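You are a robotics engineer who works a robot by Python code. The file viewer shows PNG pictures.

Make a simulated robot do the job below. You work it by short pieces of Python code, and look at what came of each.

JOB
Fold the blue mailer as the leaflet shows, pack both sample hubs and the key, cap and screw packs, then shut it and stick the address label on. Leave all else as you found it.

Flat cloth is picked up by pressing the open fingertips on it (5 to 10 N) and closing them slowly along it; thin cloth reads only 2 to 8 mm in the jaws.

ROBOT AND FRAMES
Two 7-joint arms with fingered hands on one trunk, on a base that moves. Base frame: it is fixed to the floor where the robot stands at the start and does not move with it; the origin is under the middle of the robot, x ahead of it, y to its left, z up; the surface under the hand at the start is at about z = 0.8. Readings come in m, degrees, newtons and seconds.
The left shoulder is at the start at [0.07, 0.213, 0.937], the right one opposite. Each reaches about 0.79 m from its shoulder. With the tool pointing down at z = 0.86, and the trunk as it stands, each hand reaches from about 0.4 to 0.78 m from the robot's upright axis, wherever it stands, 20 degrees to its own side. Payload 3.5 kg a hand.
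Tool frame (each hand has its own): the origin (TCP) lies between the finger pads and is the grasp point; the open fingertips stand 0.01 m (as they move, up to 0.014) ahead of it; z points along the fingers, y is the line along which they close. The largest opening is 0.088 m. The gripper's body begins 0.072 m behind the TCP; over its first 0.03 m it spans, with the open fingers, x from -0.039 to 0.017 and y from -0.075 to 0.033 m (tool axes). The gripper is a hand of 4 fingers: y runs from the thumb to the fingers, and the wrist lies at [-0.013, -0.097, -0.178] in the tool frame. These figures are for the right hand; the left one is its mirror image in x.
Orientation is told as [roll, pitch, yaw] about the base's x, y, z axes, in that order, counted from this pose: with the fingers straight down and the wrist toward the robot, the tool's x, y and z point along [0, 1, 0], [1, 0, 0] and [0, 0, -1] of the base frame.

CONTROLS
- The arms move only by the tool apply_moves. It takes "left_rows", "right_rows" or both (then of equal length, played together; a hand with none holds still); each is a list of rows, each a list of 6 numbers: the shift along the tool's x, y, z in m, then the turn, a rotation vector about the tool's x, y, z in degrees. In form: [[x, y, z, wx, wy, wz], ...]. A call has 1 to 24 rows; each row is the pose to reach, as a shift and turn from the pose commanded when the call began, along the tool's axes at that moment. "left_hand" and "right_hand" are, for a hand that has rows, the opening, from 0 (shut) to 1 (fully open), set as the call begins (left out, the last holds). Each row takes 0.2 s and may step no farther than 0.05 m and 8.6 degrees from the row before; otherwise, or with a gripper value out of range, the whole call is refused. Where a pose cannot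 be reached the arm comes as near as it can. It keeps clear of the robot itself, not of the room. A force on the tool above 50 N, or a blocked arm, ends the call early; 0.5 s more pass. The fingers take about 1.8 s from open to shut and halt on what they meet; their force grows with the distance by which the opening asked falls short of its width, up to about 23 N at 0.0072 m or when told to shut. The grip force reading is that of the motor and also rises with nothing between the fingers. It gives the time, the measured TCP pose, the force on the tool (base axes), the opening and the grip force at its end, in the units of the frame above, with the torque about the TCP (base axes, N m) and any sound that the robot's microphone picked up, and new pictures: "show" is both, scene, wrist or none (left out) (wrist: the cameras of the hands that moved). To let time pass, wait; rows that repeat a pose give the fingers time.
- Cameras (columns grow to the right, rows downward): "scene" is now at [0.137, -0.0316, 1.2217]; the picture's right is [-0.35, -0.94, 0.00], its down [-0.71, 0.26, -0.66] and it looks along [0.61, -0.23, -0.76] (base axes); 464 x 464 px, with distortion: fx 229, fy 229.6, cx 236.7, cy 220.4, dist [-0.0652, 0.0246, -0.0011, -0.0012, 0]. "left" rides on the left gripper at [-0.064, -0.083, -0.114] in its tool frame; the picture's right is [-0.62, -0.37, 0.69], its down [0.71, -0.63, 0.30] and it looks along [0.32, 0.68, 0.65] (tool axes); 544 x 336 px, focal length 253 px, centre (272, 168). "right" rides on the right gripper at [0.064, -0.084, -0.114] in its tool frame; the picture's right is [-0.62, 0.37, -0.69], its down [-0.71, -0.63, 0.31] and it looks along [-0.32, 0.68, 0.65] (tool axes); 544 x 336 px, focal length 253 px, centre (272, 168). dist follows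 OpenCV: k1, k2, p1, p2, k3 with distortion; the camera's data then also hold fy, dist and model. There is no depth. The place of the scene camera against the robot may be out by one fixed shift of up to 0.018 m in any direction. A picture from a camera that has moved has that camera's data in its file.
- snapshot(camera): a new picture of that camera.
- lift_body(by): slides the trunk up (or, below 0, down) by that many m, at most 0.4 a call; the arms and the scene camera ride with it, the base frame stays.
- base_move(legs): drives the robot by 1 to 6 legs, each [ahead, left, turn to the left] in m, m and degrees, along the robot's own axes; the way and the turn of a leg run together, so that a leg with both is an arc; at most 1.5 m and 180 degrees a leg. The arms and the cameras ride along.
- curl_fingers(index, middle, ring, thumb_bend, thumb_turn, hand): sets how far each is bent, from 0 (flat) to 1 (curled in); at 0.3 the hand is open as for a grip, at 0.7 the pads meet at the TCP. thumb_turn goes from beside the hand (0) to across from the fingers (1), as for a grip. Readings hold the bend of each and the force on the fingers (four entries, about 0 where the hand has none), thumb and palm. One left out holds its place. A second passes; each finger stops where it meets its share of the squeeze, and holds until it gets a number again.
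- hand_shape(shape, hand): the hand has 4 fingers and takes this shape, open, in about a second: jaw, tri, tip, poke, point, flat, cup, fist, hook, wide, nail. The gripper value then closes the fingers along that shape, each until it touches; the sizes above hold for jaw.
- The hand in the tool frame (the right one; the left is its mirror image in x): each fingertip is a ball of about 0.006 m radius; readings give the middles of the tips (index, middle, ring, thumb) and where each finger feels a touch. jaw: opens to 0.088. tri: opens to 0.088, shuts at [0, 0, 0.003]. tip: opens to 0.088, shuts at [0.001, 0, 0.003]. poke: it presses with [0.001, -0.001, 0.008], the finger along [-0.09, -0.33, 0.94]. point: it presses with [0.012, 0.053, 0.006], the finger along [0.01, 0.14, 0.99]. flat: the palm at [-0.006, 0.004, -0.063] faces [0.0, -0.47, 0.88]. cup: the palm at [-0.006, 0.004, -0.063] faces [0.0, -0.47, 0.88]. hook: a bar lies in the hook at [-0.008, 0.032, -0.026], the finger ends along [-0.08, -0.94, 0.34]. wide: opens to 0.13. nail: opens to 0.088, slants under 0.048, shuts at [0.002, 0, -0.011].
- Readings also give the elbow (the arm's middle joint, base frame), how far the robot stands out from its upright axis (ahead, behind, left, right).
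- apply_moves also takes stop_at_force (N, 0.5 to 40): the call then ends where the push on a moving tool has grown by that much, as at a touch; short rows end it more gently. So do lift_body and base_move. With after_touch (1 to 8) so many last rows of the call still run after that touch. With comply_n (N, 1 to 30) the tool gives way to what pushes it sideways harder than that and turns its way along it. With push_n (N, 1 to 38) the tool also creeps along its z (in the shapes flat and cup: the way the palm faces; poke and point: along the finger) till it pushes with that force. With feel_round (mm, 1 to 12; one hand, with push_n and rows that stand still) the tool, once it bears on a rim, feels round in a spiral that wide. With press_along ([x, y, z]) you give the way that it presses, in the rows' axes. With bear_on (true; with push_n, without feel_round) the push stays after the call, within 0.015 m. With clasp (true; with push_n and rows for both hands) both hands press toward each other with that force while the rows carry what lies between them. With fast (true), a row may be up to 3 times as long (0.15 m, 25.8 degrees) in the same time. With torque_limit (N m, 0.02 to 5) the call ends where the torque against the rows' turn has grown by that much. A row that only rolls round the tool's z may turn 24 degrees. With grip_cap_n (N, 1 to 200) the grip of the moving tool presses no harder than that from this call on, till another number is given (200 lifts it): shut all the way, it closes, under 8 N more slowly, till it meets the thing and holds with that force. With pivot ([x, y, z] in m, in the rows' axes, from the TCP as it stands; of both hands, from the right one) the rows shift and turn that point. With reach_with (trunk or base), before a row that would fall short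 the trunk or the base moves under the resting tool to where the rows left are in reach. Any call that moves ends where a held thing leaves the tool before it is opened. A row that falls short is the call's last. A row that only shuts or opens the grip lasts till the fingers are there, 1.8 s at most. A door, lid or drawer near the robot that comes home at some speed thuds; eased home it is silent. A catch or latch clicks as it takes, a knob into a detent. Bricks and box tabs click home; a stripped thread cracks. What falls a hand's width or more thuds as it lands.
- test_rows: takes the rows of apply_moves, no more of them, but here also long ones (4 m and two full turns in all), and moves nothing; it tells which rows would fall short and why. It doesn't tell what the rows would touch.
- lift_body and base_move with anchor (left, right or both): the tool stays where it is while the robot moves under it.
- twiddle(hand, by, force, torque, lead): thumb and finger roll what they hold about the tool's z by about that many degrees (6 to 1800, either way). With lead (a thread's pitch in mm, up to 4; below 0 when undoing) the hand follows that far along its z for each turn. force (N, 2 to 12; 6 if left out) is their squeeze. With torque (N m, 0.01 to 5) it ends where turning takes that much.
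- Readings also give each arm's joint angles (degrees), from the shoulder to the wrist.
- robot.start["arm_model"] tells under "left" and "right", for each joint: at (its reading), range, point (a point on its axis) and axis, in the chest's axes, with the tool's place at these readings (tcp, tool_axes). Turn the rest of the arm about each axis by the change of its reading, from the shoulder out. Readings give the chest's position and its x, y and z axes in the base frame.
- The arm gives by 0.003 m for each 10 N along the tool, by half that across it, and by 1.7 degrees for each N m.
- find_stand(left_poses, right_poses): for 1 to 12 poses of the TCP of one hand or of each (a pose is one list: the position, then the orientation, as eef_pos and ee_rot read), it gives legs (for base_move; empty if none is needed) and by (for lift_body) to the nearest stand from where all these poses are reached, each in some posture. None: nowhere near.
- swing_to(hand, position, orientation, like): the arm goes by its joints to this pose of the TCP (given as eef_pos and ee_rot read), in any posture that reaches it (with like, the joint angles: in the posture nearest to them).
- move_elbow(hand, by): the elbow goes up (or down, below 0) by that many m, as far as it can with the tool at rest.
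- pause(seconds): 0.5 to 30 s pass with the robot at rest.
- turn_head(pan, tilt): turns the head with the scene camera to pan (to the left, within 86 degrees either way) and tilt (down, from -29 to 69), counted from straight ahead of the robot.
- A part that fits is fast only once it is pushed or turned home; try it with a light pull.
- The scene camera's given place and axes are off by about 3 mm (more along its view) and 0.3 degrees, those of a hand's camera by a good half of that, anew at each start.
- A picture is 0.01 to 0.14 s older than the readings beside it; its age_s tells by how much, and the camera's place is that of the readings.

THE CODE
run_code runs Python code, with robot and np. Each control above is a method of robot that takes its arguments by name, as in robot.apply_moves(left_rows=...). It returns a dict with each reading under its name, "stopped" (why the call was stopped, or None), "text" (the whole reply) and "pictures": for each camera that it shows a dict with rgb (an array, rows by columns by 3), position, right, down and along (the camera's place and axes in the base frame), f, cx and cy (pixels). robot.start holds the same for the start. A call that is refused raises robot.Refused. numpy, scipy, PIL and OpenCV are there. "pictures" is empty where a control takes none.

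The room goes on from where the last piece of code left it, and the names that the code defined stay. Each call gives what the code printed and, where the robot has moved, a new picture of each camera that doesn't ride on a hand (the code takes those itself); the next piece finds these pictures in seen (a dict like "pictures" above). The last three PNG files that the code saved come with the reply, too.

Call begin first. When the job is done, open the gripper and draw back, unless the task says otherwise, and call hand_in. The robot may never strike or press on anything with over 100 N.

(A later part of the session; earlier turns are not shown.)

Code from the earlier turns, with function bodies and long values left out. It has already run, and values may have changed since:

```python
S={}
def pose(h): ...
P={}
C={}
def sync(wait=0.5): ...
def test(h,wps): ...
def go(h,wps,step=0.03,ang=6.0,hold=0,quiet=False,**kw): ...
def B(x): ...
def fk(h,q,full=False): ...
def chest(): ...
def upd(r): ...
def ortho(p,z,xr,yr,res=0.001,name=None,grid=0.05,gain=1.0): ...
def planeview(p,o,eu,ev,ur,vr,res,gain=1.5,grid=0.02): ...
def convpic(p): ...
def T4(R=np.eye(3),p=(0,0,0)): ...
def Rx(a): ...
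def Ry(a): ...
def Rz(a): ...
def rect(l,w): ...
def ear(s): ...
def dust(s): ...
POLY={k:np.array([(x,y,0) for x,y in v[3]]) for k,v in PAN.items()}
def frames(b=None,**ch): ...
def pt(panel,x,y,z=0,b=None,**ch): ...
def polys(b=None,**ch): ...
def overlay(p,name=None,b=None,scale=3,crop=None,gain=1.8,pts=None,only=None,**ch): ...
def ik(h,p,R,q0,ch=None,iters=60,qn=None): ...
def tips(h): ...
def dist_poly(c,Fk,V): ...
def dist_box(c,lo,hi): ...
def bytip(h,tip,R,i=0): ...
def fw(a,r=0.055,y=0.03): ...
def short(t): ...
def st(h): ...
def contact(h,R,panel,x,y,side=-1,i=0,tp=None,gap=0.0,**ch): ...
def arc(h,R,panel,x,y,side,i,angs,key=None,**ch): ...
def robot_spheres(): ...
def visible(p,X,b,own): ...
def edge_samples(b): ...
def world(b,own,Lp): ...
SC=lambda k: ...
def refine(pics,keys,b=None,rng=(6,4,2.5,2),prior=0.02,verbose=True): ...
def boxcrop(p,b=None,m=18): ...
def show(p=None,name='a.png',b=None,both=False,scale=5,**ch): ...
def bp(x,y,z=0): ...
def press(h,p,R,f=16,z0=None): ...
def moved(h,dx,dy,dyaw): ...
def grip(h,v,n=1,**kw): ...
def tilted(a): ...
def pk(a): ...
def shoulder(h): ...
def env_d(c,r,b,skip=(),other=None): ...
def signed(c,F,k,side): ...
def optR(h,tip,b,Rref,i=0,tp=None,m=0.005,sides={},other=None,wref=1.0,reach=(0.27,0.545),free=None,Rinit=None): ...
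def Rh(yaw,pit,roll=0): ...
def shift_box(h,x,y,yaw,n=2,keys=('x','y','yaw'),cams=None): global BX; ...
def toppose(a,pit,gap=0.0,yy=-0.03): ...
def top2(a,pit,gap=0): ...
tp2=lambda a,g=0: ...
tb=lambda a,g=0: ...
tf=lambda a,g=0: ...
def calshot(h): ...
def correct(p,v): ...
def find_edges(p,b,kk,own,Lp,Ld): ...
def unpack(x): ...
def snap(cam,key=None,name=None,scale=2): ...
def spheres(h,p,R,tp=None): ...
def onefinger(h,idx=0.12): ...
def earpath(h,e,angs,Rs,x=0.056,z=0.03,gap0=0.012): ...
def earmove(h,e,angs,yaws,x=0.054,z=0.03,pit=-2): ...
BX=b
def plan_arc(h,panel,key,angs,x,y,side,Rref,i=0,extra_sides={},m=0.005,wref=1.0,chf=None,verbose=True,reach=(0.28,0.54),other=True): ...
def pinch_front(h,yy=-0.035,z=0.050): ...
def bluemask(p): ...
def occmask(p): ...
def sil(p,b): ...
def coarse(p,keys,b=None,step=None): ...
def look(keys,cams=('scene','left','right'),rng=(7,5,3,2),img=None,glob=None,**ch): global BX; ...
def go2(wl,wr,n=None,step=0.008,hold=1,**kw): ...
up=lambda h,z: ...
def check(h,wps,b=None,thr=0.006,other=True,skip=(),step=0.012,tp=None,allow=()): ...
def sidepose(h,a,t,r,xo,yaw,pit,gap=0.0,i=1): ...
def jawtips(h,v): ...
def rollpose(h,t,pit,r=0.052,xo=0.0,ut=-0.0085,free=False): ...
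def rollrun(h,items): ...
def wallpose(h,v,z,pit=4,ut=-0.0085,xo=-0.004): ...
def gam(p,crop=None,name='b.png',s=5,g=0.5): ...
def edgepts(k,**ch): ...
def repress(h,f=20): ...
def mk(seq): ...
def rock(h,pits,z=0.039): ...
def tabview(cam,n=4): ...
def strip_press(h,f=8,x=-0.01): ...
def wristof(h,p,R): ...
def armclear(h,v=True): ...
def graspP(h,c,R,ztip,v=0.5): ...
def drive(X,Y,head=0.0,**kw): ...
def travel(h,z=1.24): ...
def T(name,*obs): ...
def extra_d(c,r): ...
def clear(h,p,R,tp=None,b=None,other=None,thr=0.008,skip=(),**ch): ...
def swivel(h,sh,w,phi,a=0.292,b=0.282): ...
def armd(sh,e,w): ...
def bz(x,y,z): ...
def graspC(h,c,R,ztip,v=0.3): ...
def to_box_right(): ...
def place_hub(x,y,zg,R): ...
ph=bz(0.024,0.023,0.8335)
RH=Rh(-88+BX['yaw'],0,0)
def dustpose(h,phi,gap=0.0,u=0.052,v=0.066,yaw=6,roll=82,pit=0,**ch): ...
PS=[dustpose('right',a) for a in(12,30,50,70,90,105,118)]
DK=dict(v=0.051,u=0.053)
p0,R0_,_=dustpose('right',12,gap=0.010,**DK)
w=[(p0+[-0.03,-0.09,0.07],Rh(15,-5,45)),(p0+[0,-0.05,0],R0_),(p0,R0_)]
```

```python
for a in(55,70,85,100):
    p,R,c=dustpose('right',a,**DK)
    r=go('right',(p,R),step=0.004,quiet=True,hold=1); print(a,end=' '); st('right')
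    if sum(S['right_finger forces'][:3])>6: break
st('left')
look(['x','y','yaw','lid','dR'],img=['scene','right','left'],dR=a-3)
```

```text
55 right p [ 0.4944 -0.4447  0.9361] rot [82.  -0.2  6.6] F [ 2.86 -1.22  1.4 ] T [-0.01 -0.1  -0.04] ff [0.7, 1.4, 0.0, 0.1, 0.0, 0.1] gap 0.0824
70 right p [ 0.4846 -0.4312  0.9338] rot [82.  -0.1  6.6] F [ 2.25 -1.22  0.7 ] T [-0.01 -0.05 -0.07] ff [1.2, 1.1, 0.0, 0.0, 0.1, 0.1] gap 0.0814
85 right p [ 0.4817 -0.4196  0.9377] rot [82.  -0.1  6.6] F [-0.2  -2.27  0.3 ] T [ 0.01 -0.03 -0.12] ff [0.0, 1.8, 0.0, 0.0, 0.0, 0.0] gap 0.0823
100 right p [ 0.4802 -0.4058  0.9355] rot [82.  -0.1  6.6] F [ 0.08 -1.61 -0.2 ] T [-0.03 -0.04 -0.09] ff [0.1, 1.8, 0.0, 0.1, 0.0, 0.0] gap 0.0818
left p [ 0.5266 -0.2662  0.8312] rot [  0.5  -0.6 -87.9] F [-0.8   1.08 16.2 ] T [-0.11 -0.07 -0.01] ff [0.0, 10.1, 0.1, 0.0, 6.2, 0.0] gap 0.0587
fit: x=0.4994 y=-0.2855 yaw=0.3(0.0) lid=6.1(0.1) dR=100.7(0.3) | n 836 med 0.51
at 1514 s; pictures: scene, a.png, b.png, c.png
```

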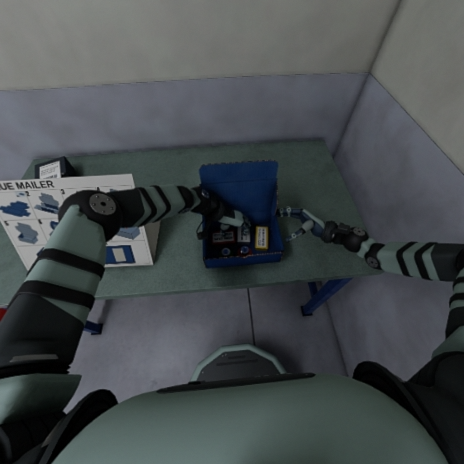

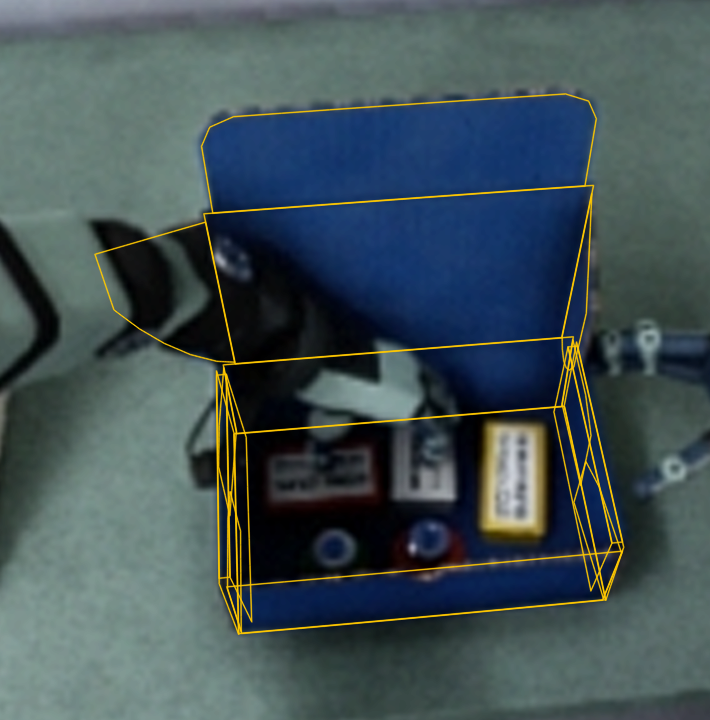

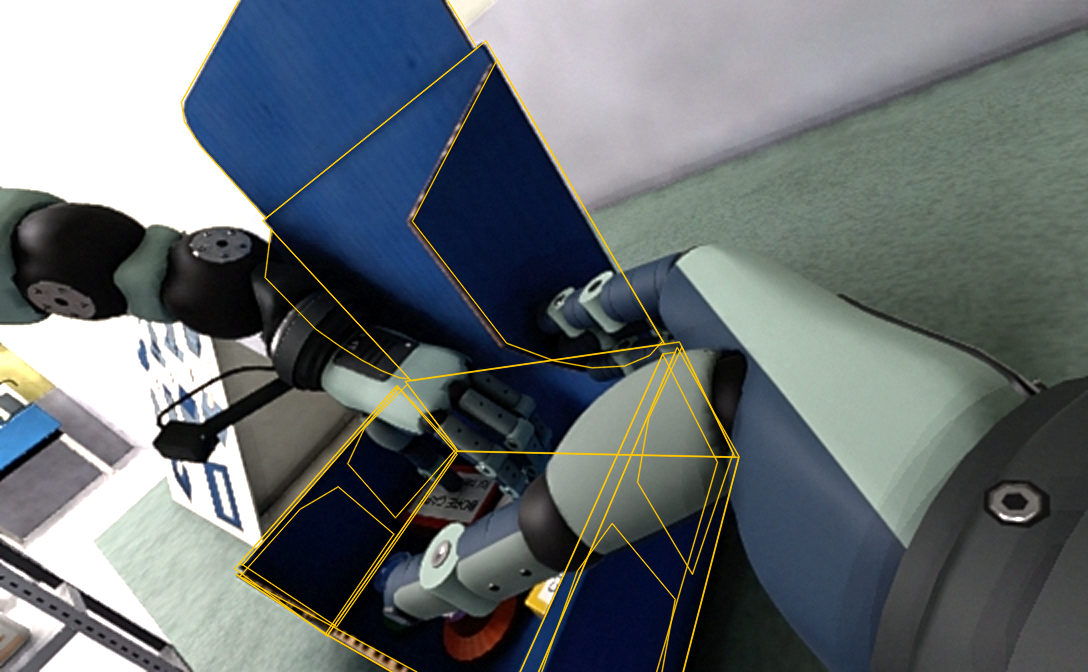

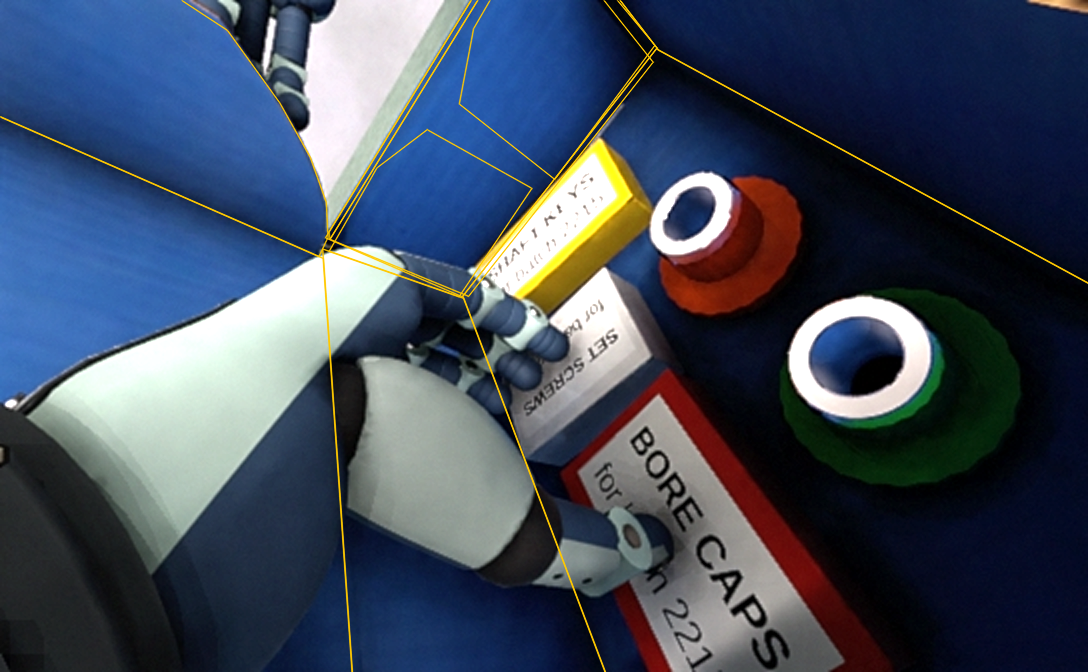

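```python
def overfold(h,amax,a0):
    k='dR' if h=='right' else 'dL'
    for a in list(np.arange(a0,amax-3,10))+[amax]:
        p,R,c=dustpose(h,a,**DK); go(h,(p,R),step=0.004,quiet=True,hold=1 if a==amax else 0)
    st(h); look(['lid',k],img=[],**{k:amax}); top=BX[k]
    for a in np.arange(amax-10,amax-45,-11):
        p,R,c=dustpose(h,a,**DK); go(h,(p,R),step=0.004,quiet=True)
    upd(robot.pause(seconds=1.0)); st(h)
    look(['x','y','yaw','lid',k],img=[h],**{k:top-30})
overfold('right',113,106)
```

```text
right p [ 0.482  -0.3909  0.9374] rot [82.1  0.   6.4] F [-0.44 -2.11  0.4 ] T [-0.01 -0.02 -0.07] ff [0.1, 1.9, 0.1, 0.1, 0.0, 0.0] gap 0.0816
fit: lid=4.6(0.1) dR=116.1(0.3) | n 801 med 0.55
right p [ 0.4881 -0.428   0.9397] rot [82.   0.   6.5] F [-1.14  0.1  -0.4 ] T [ 0.02 -0.03 -0.01] ff [0.0, 0.0, 0.0, 0.0, 0.1, 0.0] gap 0.0822
fit: x=0.4990 y=-0.2861 yaw=0.7(0.1) lid=3.5(0.1) dR=81.7(0.3) | n 851 med 0.5
at 1522 s; pictures: scene, a.png
```

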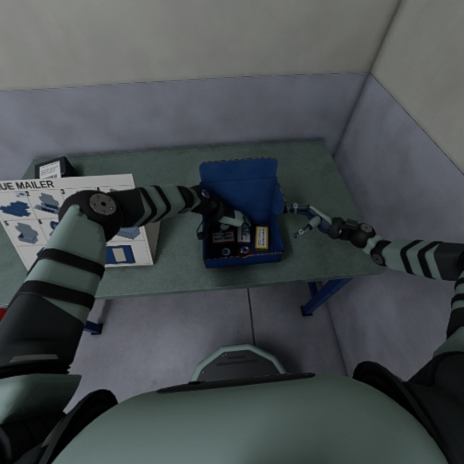

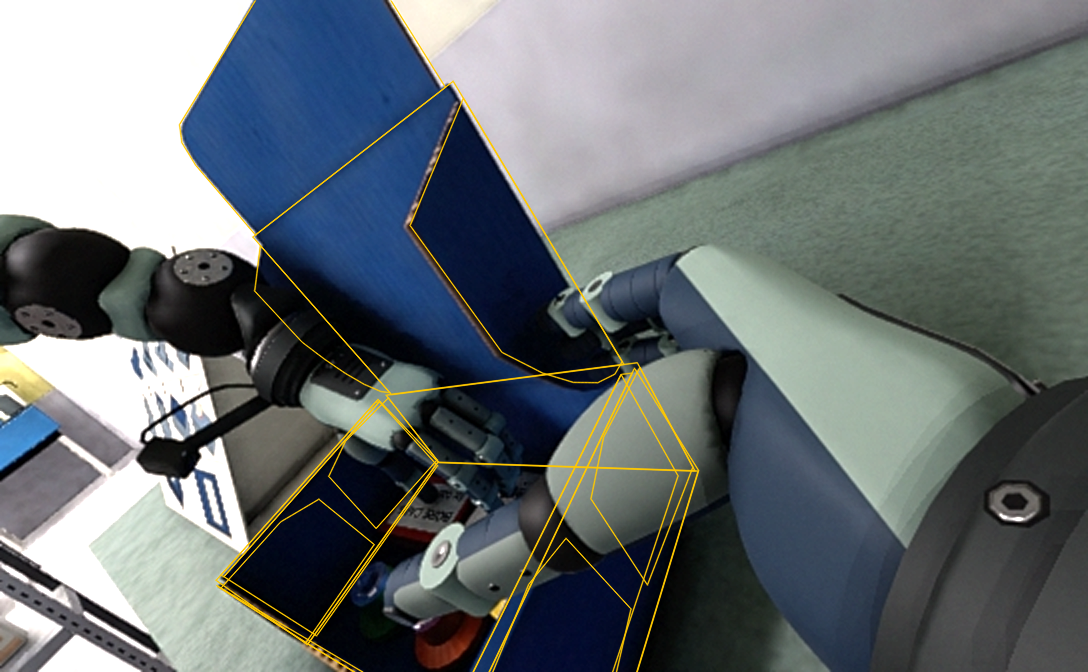

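```python
overfold('right',121,85); st('left')
```

```text
right p [ 0.4868 -0.3834  0.9399] rot [82.   0.   6.4] F [-0.03 -2.14  0.  ] T [-0.   -0.04 -0.08] ff [0.0, 1.9, 0.1, 0.0, 0.1, 0.0] gap 0.0814
fit: lid=2.7(0.1) dR=123.7(0.2) | n 778 med 0.5
right p [ 0.4861 -0.4232  0.9383] rot [82.   0.   6.5] F [0.32 0.46 0.1 ] T [ 0.   -0.01  0.  ] ff [0.0, 0.1, 0.1, 0.0, 0.0, 0.1] gap 0.0809
fit: x=0.4981 y=-0.2855 yaw=0.2(0.0) lid=2.4(0.1) dR=95.7(0.4) | n 846 med 0.55
left p [ 0.5266 -0.2654  0.8323] rot [  0.6  -0.8 -87.8] F [-0.44  1.34 14.8 ] T [-0.25 -0.06  0.01] ff [0.0, 11.3, 0.0, 0.1, 4.3, 0.0] gap 0.0572
at 1538 s; pictures: scene, a.png
```

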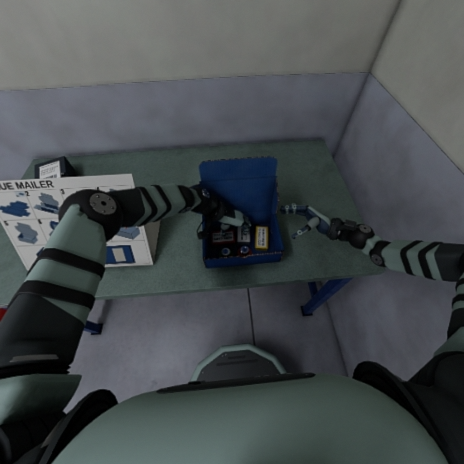

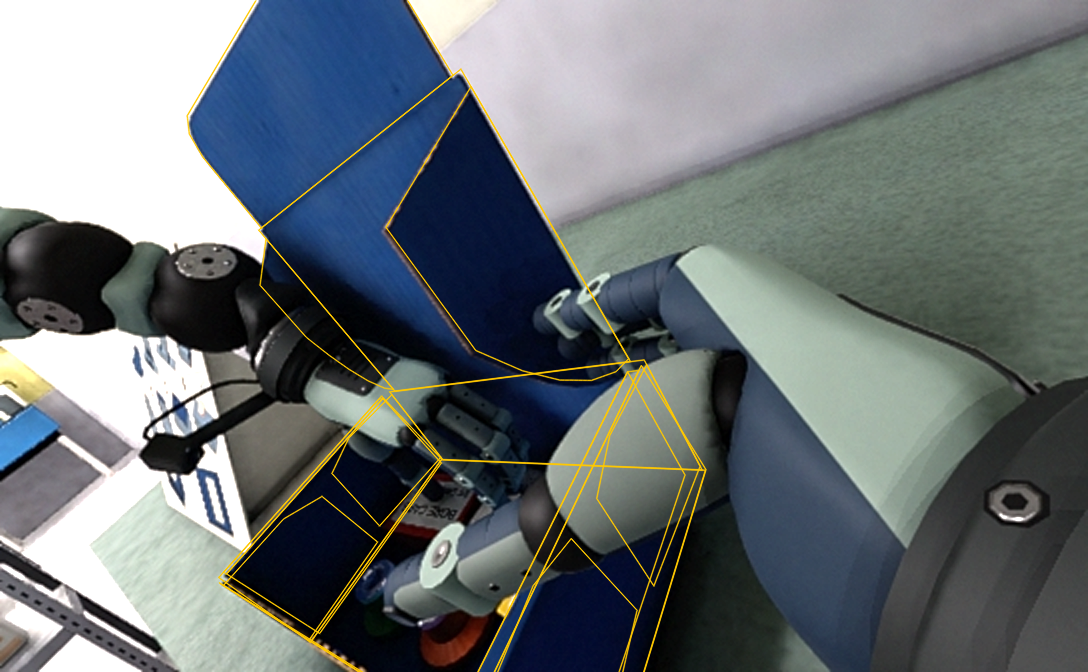

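```python
sync()
w=[(C['right'][0]+[-0.02,-0.06,0.01],C['right'][1]),(np.array([0.44,-0.53,1.02]),Rh(20,-5,35)),(np.array([0.43,-0.50,1.05]),Rh(25,-5,0))]
if check('right',w,thr=0.01): go('right',w,quiet=True,step=0.02); armclear('right')
go('left',up('left',0.02),step=0.005,quiet=True)
w=[(bz(-0.01,0.03,0.93),Rh(-80,0,0)),(np.array([0.45,-0.16,1.0]),Rh(-65,0,0)),(np.array([0.44,-0.09,1.05]),Rh(-35,-5,-10))]
if check('left',w,thr=0.01): go('left',w,quiet=True,step=0.02); grip('left',1.0,2); armclear('left')
look(['x','y','yaw','back','lid','dR','dL','tuck'],img=['scene'])
for yaw,roll,pit in((6,82,0),(20,82,0),(30,82,0),(15,60,10),(15,45,15),(25,60,15)):
    print(yaw,roll,pit,[clear('left',*dustpose('left',a,gap=g,yaw=yaw,roll=roll,pit=pit,**DK)[:2],thr=0.035,skip=list(POLY)) for a,g in((-2,0.01),(30,0),(60,0))])
for yaw in(25,35,45):
    print(yaw,clear('right',bz(0.006,-0.034,0.8315),Rh(yaw,0,0),tp=jawtips('right',0.6),thr=0.02,skip=['base','table']))
ortho(P['last_scene'],0.824,(0.40,0.60),(-0.41,-0.16),0.0004,'c.png',0.02,1.8);
```

```text
every row is in reach 
 arm right elbow [ 0.12 -0.73  1.29] {'box': 0.288, 'table': 0.374, 'leaf': 0.589, 'wall': 0.055} q [149.  75.  35. 131.  46.   7. -63.]
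   every row is in reach 
 arm left elbow [0.21 0.21 1.34] {'box': 0.266, 'table': 0.363, 'leaf': 0.221, 'wall': 0.758} q [135.  55.  40. 127.  27.   2. -53.]
fit: x=0.4997 y=-0.2870 yaw=0.5(0.0) back=88.4(0.4) lid=-1.7(0.7) dR=93.1(0.3) dL=-0.4(0.9) tuck=1.9(0.9) | n 1423 med 0.51
6 82 0 ['leaflet:palm -11,flange -10,wrist -5', 'leaflet:palm 9,flange 10,wrist 32', 'leaflet:flange 30']
20 82 0 ['leaflet:wrist -33,flange -13,palm -2', 'leaflet:palm -14,flange -13,wrist -4', 'leaflet:flange -3,palm 9,wrist 16']
30 82 0 ['leaflet:wrist -15,cam -7,flange 8', 'leaflet:wrist -30,palm -16,flange -10', 'leaflet:wrist -12,palm -12,flange -10']
15 60 10 ['leaflet:wrist -18,flange -14,palm -11', 'leaflet:palm -6,flange -4,wrist 16', 'leaflet:flange 16,palm 20']
15 45 15 ['leaflet:flange -9,palm -8,wrist -6', 'leaflet:flange 5,palm 7,wrist 26', 'leaflet:flange 25,palm 32']
25 60 15 ['leaflet:wrist -29,cam -7,flange -1', 'leaflet:wrist -22,palm -17,flange -13', 'leaflet:flange -14,palm -5,wrist -2']
25 back:ring 15,middle 19 | lid:ring 19
35 back:ring 15 | lid:ring 19 | dR:flange 18
45 back:ring 16 | dR:flange 8,palm 19
at 1560 s; pictures: scene, a.png, c.png
```

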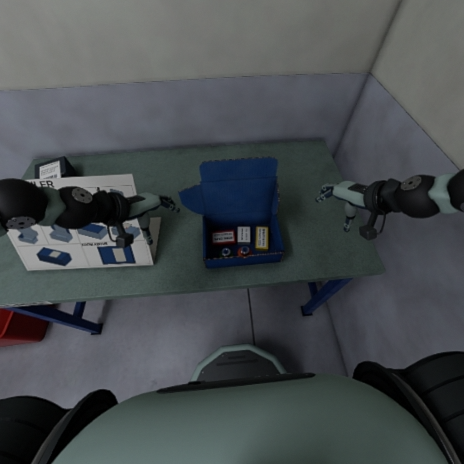

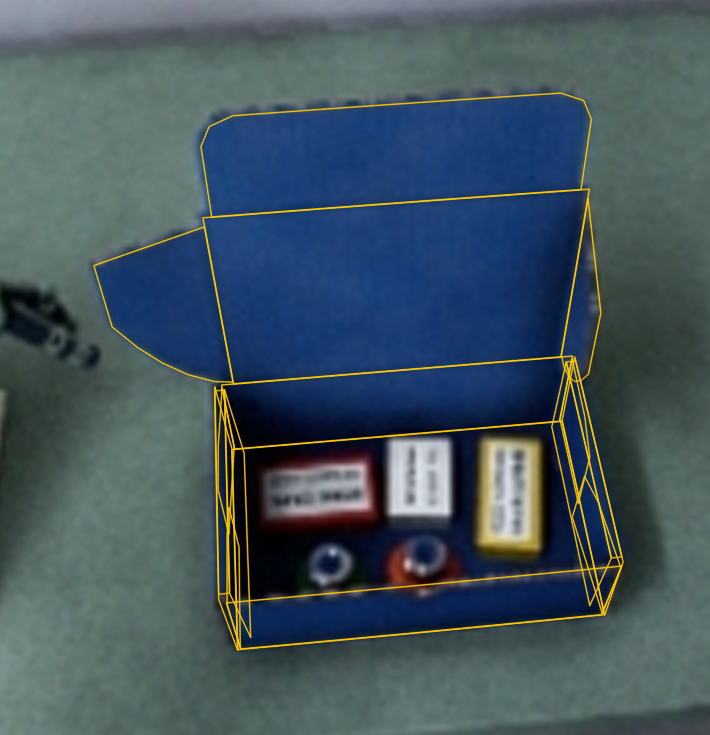

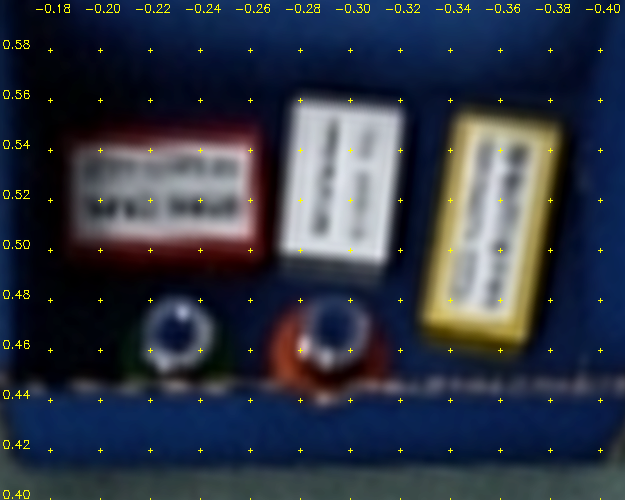

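```python
for yaw,roll,pit in((-5,82,0),(-15,82,0),(-25,82,0),(-35,82,0),(-10,60,10),(-20,60,10),(-10,40,15),(-20,40,20),(0,25,20)):
    o=[]
    for a,g in((-2,0.008),(15,0),(30,0),(60,0)):
        p,R,c=dustpose('left',a,gap=g,yaw=yaw,roll=roll,pit=pit,**DK); o.append(clear('left',p,R,thr=0.04,skip=list(POLY)).split(',')[0])
    p,R,c=dustpose('left',0,yaw=yaw,roll=roll,pit=pit,**DK)
    print(yaw,roll,pit,o,clear('left',p,R,thr=0.004,skip=['leaflet'],**c))
```

```text
-5 82 0 ['leaflet:flange -5', 'leaflet:palm 19', 'leaflet:palm 29', ''] dL:index -0
-15 82 0 ['leaflet:flange 12', 'leaflet:palm 35', '', ''] dL:index -0
-25 82 0 ['leaflet:flange 33', '', '', ''] dL:index -0
-35 82 0 ['', '', '', ''] dL:index -0
-10 60 10 ['leaflet:flange 15', 'leaflet:palm 26', 'leaflet:palm 34', ''] dL:index -0
-20 60 10 ['leaflet:flange 30', 'leaflet:palm 39', '', ''] dL:index -0
-10 40 15 ['leaflet:flange 23', '', '', ''] dL:index 0
-20 40 20 ['leaflet:flange 32', '', '', ''] dL:index 0
0 25 20 ['leaflet:flange 25', '', '', ''] dL:palm -0,index 2
at 1560 s; pictures: none, as the robot has not moved
```

```python
RH=Rh(40+BX['yaw'],-2.5,0); ph=bz(0.009,-0.0345,0.8325)
grip('right',0.655,3)
w=[(np.array([0.45,-0.38,1.02]),Rh(35,-3,0)),(ph+[-0.02,0.005,0.10],RH),(ph+[0,0,0.03],RH)]
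ok=check('right',w,thr=0.012)
if ok:
    for x in w: go('right',x,quiet=True,step=0.02); armclear('right')
    press('right',ph,RH,16)
    DK=dict(v=0.056,u=0.054)
    p0,R0_,_=dustpose('left',0,gap=0.007,yaw=-22,**DK)
    w=[(np.array([0.44,-0.075,1.0]),Rh(10,0,-45)),(p0+[-0.06,0.035,0.01],R0_),(p0+[-0.008,0.035,0],R0_),(p0,R0_)]
    ok=check('left',w,thr=0.018)
```

```text
every row is in reach 
 arm right elbow [ 0.23 -0.65  1.35] {'box': 0.206, 'table': 0.349, 'leaf': 0.475, 'wall': 0.135} q [131.  47.  42. 128.  30.  13. -53.]
 arm right elbow [ 0.31 -0.59  1.3 ] {'box': 0.101, 'table': 0.261, 'leaf': 0.386, 'wall': 0.195} q [111.  31.  44. 112.  18.  17. -60.]
 arm right elbow [ 0.33 -0.57  1.25] {'box': 0.044, 'table': 0.192, 'leaf': 0.372, 'wall': 0.215} q [100.  29.  42. 101.  11.  16. -67.]
right p [ 0.5111 -0.3216  0.8305] rot [-0.2 -2.4 40.7] F [ 0.59 -1.62 16.5 ] T [-0.24  0.29  0.03] ff [0.0, 3.4, 0.0, 0.1, 12.4, 0.1] gap 0.0584
   near [ 0.519 -0.103  0.949] leaflet:palm 15
   near [ 0.53  -0.103  0.947] dL:index_tip 15,middle_tip 16 | leaflet:palm 13
   near [ 0.54  -0.103  0.945] dL:index_tip 15,middle_tip 17 | leaflet:palm 11
   near [ 0.551 -0.103  0.943] leaflet:palm 9
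   near [ 0.553 -0.114  0.943] dL:index_tip 13,index 13,middle_tip 17
   near [ 0.556 -0.126  0.943] dL:index 9,index_tip 14,middle 14
   near [ 0.559 -0.138  0.943] dL:index 5,middle 11,ring 14
   every row is in reach
at 1573 s; pictures: scene
```

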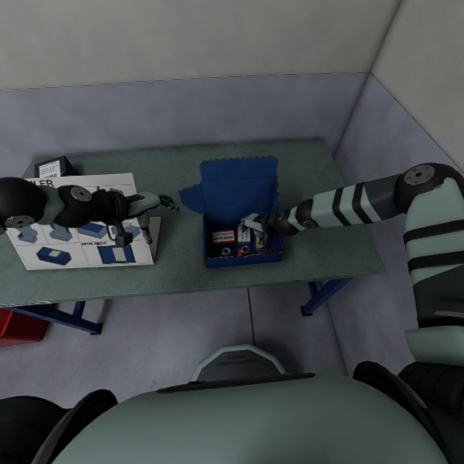

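```python
p1,R1_,_=dustpose('left',0,gap=0.010,yaw=-38,**DK)
w=[(np.array([0.44,-0.085,1.0]),Rh(15,0,-45)),(p1+[-0.07,0.022,0.005],R1_),(p1+[-0.012,0.022,0],R1_),(p1,R1_),(p0,R0_)]
ok=check('left',w,thr=0.022)
if ok:
    for x in w:
        go('left',x,quiet=True,step=0.012); armclear('left')
    st('left');st('right')
    look(['x','y','yaw','lid','dL'],img=['scene','left'])
```

```text
near [ 0.52  -0.128  0.947] dL:middle_tip 16,index_tip 16,middle 21
   near [ 0.531 -0.128  0.946] dL:index_tip 6,middle_tip 7,index 11
   near [ 0.543 -0.128  0.945] dL:index_tip 1,index 5,middle_tip 5
   near [ 0.555 -0.128  0.944] dL:index 8,index_tip 8,middle 12
   near [ 0.566 -0.128  0.943] dL:index 15,index_tip 19,middle 20
   near [ 0.57  -0.135  0.943] dL:index 12,middle 18
   near [ 0.574 -0.143  0.943] dL:index 9,middle 16,ring 20
   near [ 0.578 -0.15   0.943] dL:index 4,middle 11,ring 17
   every row is in reach 
 arm left elbow [0.19 0.24 1.26] {'box': 0.27, 'table': 0.27, 'leaf': 0.226, 'wall': 0.758} q [117.  68.  36. 136.   5.  34. -24.]
 arm left elbow [0.26 0.15 1.1 ] {'box': 0.125, 'table': 0.113, 'leaf': 0.143, 'wall': 0.747} q [ 62.  41.  51. 106. -74.  37. -44.]
 arm left elbow [0.28 0.14 1.11] {'box': 0.096, 'table': 0.104, 'leaf': 0.093, 'wall': 0.746} q [ 66.  39.  54.  95. -61.  38. -29.]
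 arm left elbow [0.29 0.12 1.1 ] {'box': 0.075, 'table': 0.102, 'leaf': 0.094, 'wall': 0.724} q [ 66.  35.  55.  92. -59.  40. -28.]
 arm left elbow [0.27 0.16 1.13] {'box': 0.126, 'table': 0.104, 'leaf': 0.069, 'wall': 0.76} q [ 70.  43.  51.  92. -51.  19. -20.]
left p [ 0.5572 -0.136   0.9361] rot [-81.3   0.1  22.9] F [0.05 0.31 0.2 ] T [ 0.03 -0.01  0.  ] ff [0.1, 0.1, 0.0, 0.0, 0.0, 0.0] gap 0.0824
right p [ 0.5108 -0.3218  0.8304] rot [-0.2 -2.5 40.7] F [-0.71 -1.14 15.8 ] T [-0.25  0.36  0.07] ff [0.1, 2.5, 0.1, 0.0, 13.5, 0.0] gap 0.0567
fit: x=0.4988 y=-0.2862 yaw=0.1(0.0) lid=-1.9(0.1) dL=2.4(0.5) | n 614 med 0.5
at 1583 s; pictures: scene, a.png, b.png
```

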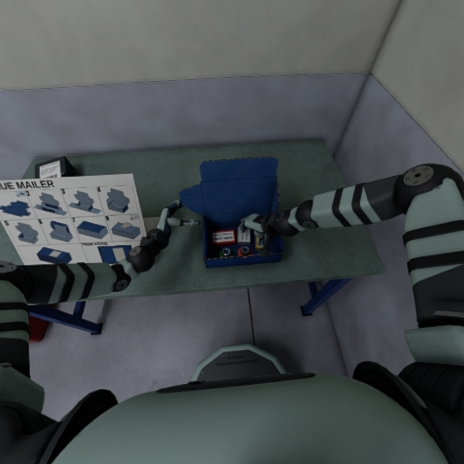

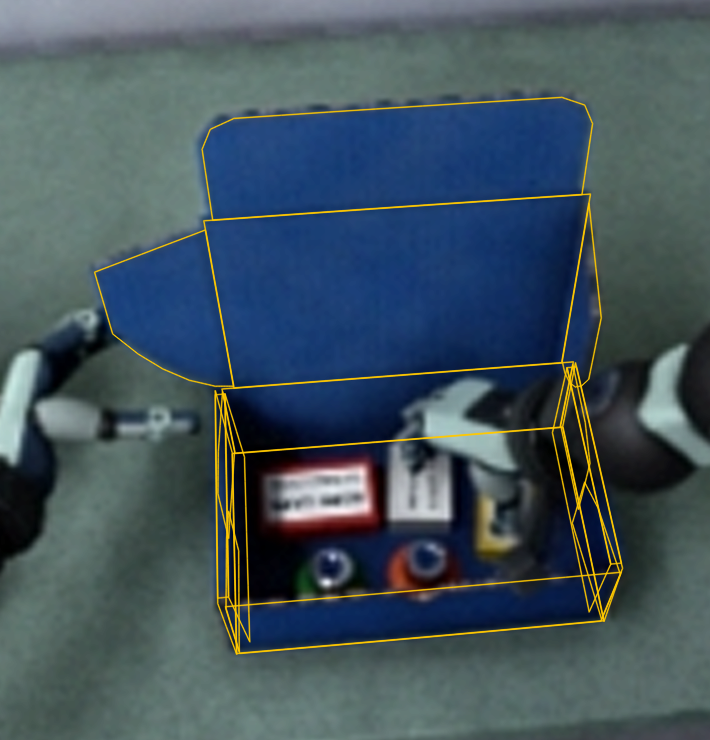

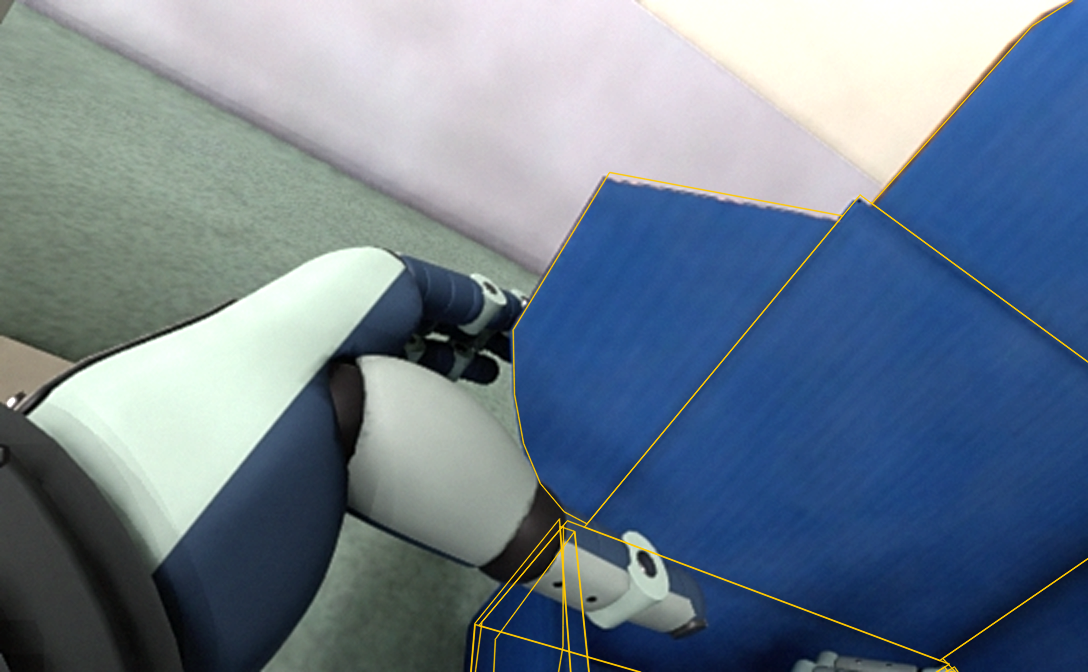

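```python
def dpL(a,**ch): return dustpose('left',a,yaw=np.interp(a,[0,50],[-22,6]),u=np.interp(a,[0,40],[0.054,0.053]),v=np.interp(a,[10,45],[0.057,0.051]),**ch)
for a in(4,15,28,40,52):
    p,R,c=dpL(a); t=clear('left',p,R,other=C['right'],thr=0.025,skip=list(POLY),**c)
    r=go('left',(p,R),step=0.004,ang=2.5,quiet=True,hold=1); print(a,t,(p-pose('left')[0]).round(4),end=' '); st('left')
    if sum(S['left_finger forces'][:3])>6: break
st('right')
look(['x','y','yaw','lid','dL','dR'],img=['scene','left'],dL=a-12,lid=6)
```

```text
4  [-0.0001 -0.0021  0.0067] left p [ 0.5454 -0.1324  0.9384] rot [-81.3   0.2  20. ] F [0.62 0.52 0.4 ] T [-0.02 -0.   -0.04] ff [0.5, 0.0, 0.0, 0.1, 0.0, 0.1] gap 0.0825
15  [-0.0004 -0.0017  0.0071] left p [ 0.5287 -0.1278  0.9381] rot [-81.1   0.1  14.1] F [ 0.37 -0.34  0.6 ] T [ 0.03  0.01 -0.04] ff [1.2, 0.0, 0.0, 0.0, 0.1, 0.0] gap 0.0821
28  [ 0.0002 -0.0016  0.0078] left p [ 0.5131 -0.1251  0.9361] rot [-81.3   0.3   6.6] F [ 1.94 -0.06 -0.8 ] T [-0.02  0.05  0.01] ff [1.6, 0.0, 0.0, 0.1, 0.1, 0.0] gap 0.0822
40  [-0.002  -0.0029  0.0079] left p [ 0.5045 -0.1234  0.9346] rot [-81.5   0.4  -0.1] F [ 1.57  2.01 -0.3 ] T [0.02 0.01 0.05] ff [1.3, 0.5, 0.1, 0.0, 0.0, 0.0] gap 0.0827
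52  [-0.0027 -0.0019  0.0069] left p [ 0.4959 -0.1261  0.9352] rot [-81.6   0.5  -5.4] F [1.66 2.63 0.5 ] T [ 0.01 -0.04  0.09] ff [0.3, 2.3, 0.0, 0.0, 0.1, 0.1] gap 0.0823
right p [ 0.5106 -0.322   0.8303] rot [-0.2 -2.2 40.7] F [-1.15 -1.53 16.2 ] T [-0.28  0.32  0.03] ff [0.0, 2.9, 0.0, 0.0, 12.9, 0.0] gap 0.0556
fit: x=0.4989 y=-0.2850 yaw=-0.1(0.0) lid=9.0(0.1) dL=39.7(0.2) dR=95.3(2.3) | n 914 med 0.52
at 1589 s; pictures: scene, a.png, b.png
```

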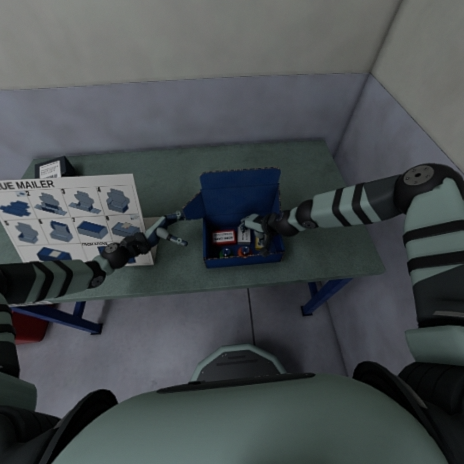

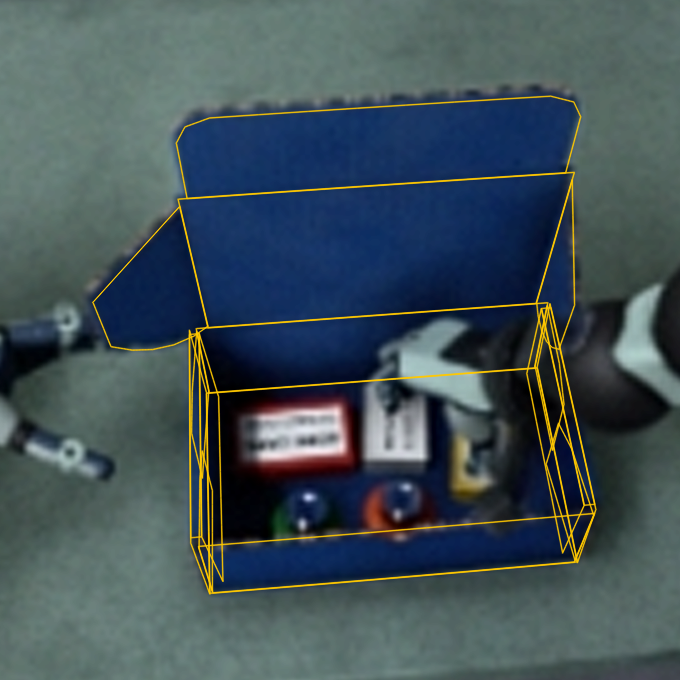

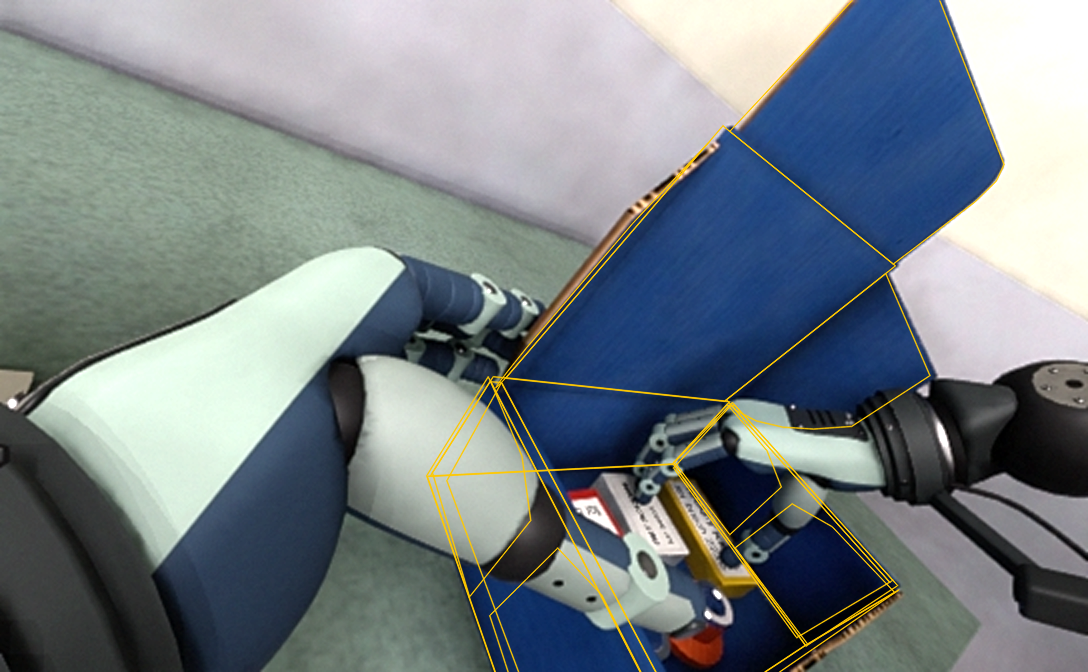

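```python
def dpL(a,**ch):
    p,R,c=dustpose('left',a,yaw=6,u=0.053,v=0.051,**ch); return p+[0,0,0.005],R,c
for a in(52,65,80,100):
    p,R,c=dpL(a); t=clear('left',p,R,other=C['right'],thr=0.015,skip=['dL'],**c)
    r=go('left',(p,R),step=0.004,ang=2.5,quiet=True,hold=1); print(a,t,(p-pose('left')[0]).round(4),end=' '); st('left')
    if sum(S['left_finger forces'][:3])>6: break
st('right')
look(['x','y','yaw','lid','dL','dR'],img=['scene','left'],dL=a-3)
```

```text
52  [-0.0016 -0.0015  0.0076] left p [ 0.4852 -0.1278  0.9316] rot [-81.6   0.3  -5.8] F [2.61 0.77 1.4 ] T [-0.01 -0.03  0.06] ff [0.6, 2.0, 0.0, 0.0, 0.0, 0.0] gap 0.0828
65  [-0.0009 -0.0019  0.0074] left p [ 0.4776 -0.1356  0.9305] rot [-81.6   0.3  -5.8] F [1.78 0.83 1.5 ] T [ 0.01 -0.06  0.11] ff [0.3, 1.9, 0.0, 0.1, 0.0, 0.0] gap 0.0803
80  [-0.0009 -0.0025  0.0071] left p [ 0.4729 -0.1478  0.9301] rot [-81.5   0.4  -5.7] F [-0.58  2.13  1.  ] T [0.02 0.   0.1 ] ff [0.1, 2.2, 0.1, 0.0, 0.0, 0.0] gap 0.0826
100  [-0.0007 -0.002   0.0085] left p [ 0.4701 -0.1664  0.9295] rot [-81.5   0.4  -5.8] F [0.06 1.94 0.5 ] T [ 0.02 -0.01  0.09] ff [0.1, 1.9, 0.0, 0.0, 0.0, 0.0] gap 0.0824
right p [ 0.5106 -0.3217  0.8305] rot [-0.1 -2.2 40.6] F [ 0.06 -2.02 15.6 ] T [-0.24  0.34  0.03] ff [0.0, 2.3, 0.0, 0.1, 13.4, 0.1] gap 0.0572
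fit: x=0.4990 y=-0.2866 yaw=0.4(0.0) lid=8.1(0.1) dL=97.8(0.3) dR=97.2(1.3) | n 858 med 0.49
at 1595 s; pictures: scene, a.png, b.png
```

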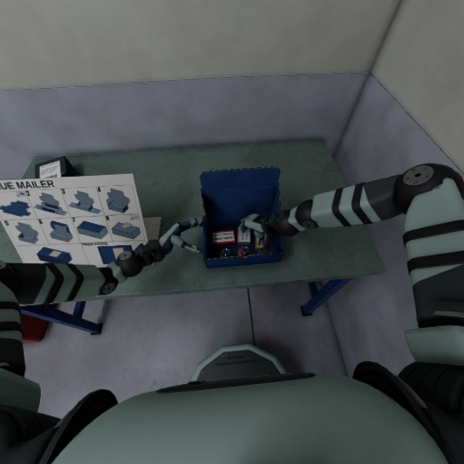

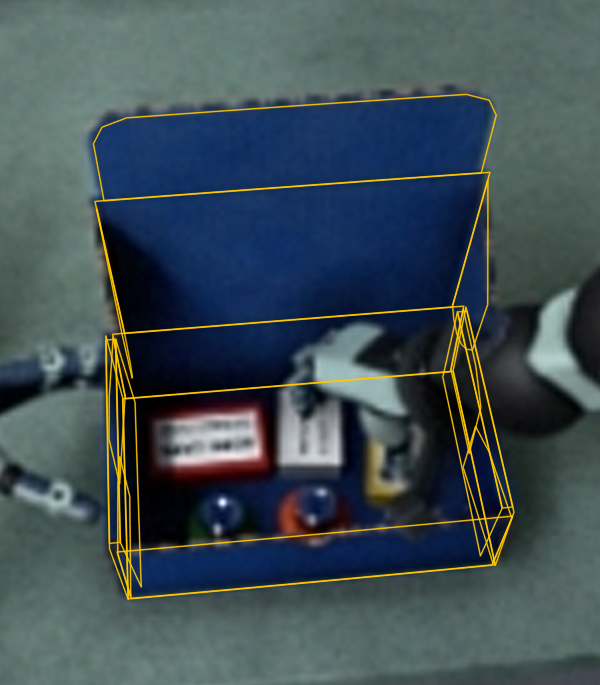

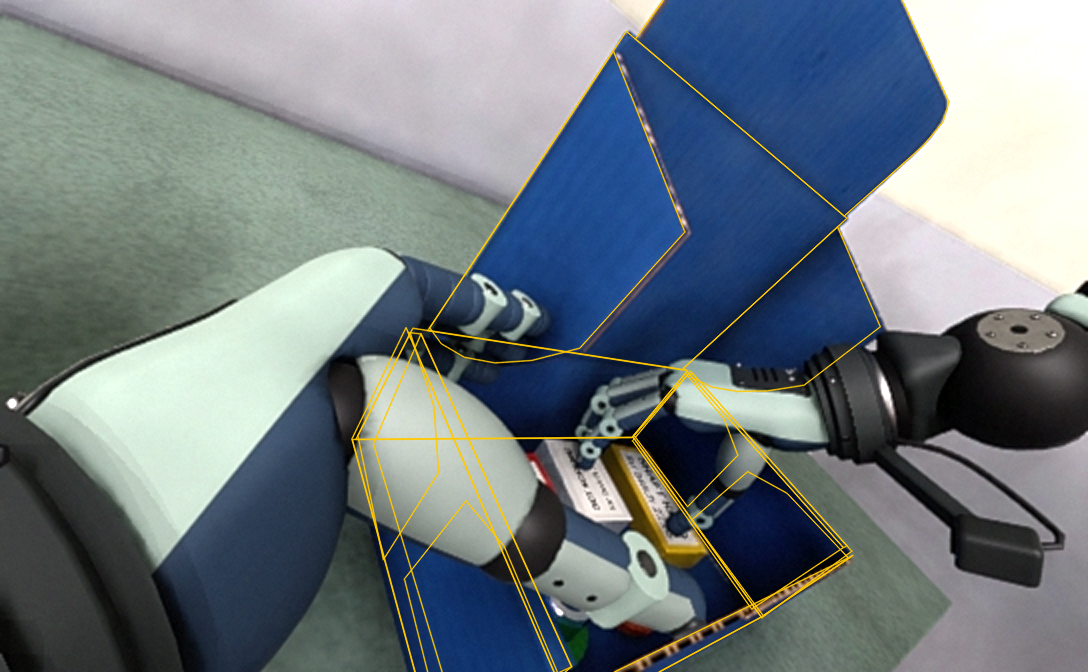

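```python
def overL(amax,hold=1.0):
    for a in (amax-9,amax):
        p,R,c=dpL(a); go('left',(p,R),step=0.004,quiet=True,hold=1 if a==amax else 0)
    t0=S['clock']; pics=[snap(c) for c in('scene','left','right')]; upd(robot.pause(seconds=hold)); st('left')
    for a in np.arange(amax-10,amax-48,-12):
        p,R,c=dpL(a); go('left',(p,R),step=0.004,quiet=True)
        if a==amax-10: print('held',S['clock']-t0)
    b=refine(pics,['lid','dL'],b=dict(BX,dL=amax))
    upd(robot.pause(seconds=1.0)); st('left')
    look(['x','y','yaw','lid','dL'],img=['left'],dL=b['dL']-30)
overL(119,2.0)
```

```text
left p [ 0.4744 -0.186   0.9315] rot [-81.7   0.4  -5.6] F [0.25 1.47 0.7 ] T [-0.02  0.02  0.07] ff [1.5, 0.0, 0.0, 0.1, 0.0, 0.1] gap 0.0827
held 3.5
fit: lid=4.5(0.1) dL=117.4(0.6) | n 806 med 0.5
left p [ 0.4721 -0.1473  0.9304] rot [-81.7   0.5  -5.7] F [-0.38 -0.17  0.  ] T [ 0.02 -0.05  0.03] ff [0.1, 0.1, 0.0, 0.0, 0.0, 0.1] gap 0.0827
fit: x=0.4973 y=-0.2858 yaw=0.7(0.1) lid=3.0(0.1) dL=84.7(0.3) | n 883 med 0.52
at 1605 s; pictures: scene, a.png
```

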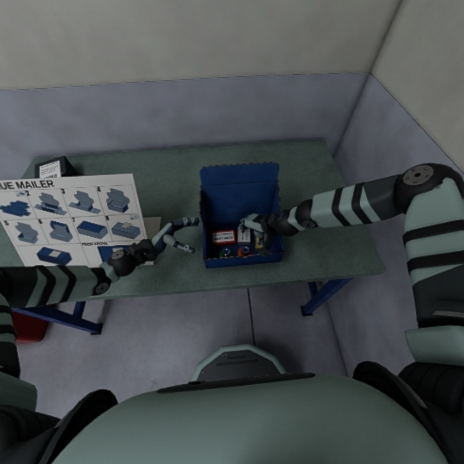

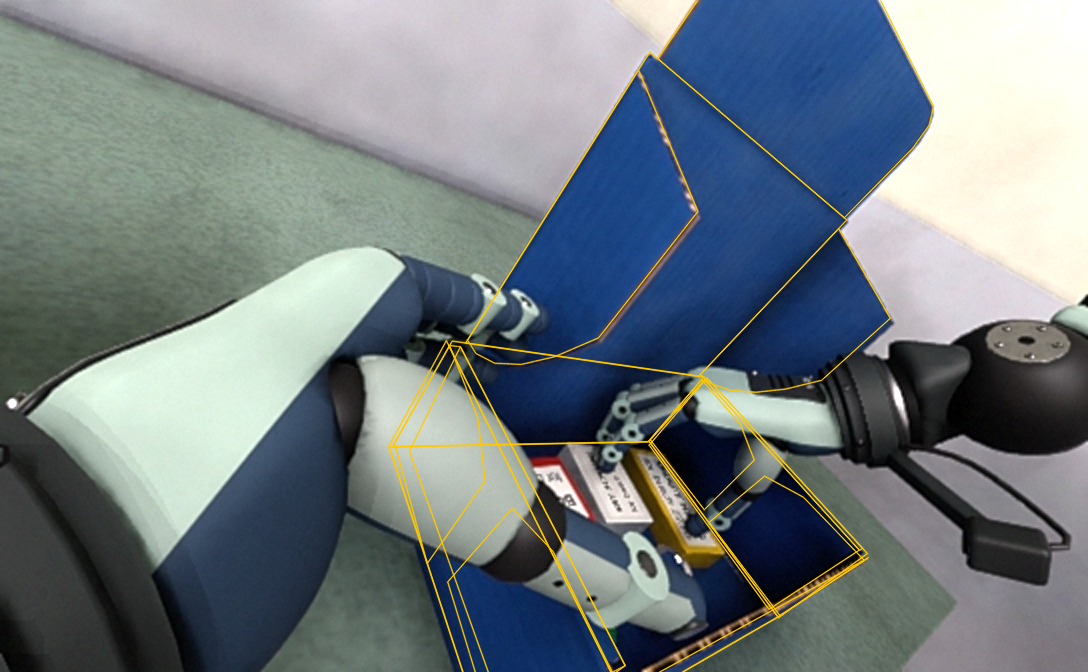

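```python
for a in(85,98): go('left',dpL(a)[:2],step=0.004,quiet=True)
overL(119,1.0)
upd(robot.pause(seconds=10)); look(['x','y','yaw','lid','dL','dR'],img=['scene'])
```

```text
left p [ 0.4754 -0.1868  0.9357] rot [-81.7   0.4  -5.2] F [-0.36  1.46 -0.2 ] T [-0.03 -0.04  0.03] ff [1.3, 0.0, 0.1, 0.0, 0.0, 0.1] gap 0.0821
held 2.099999999999909
fit: lid=2.8(0.1) dL=120.7(0.6) | n 792 med 0.5
left p [ 0.4761 -0.1454  0.9358] rot [-81.8   0.5  -5.2] F [-0.3   0.56  0.5 ] T [-0.05 -0.02  0.03] ff [0.0, 0.0, 0.0, 0.0, 0.0, 0.0] gap 0.0824
fit: x=0.4972 y=-0.2864 yaw=0.5(0.1) lid=2.3(0.1) dL=88.7(0.3) | n 882 med 0.51
fit: x=0.4972 y=-0.2865 yaw=0.5(0.1) lid=2.2(0.1) dL=88.7(0.3) dR=96.1(1.1) | n 883 med 0.54
at 1626 s; pictures: scene, a.png
```

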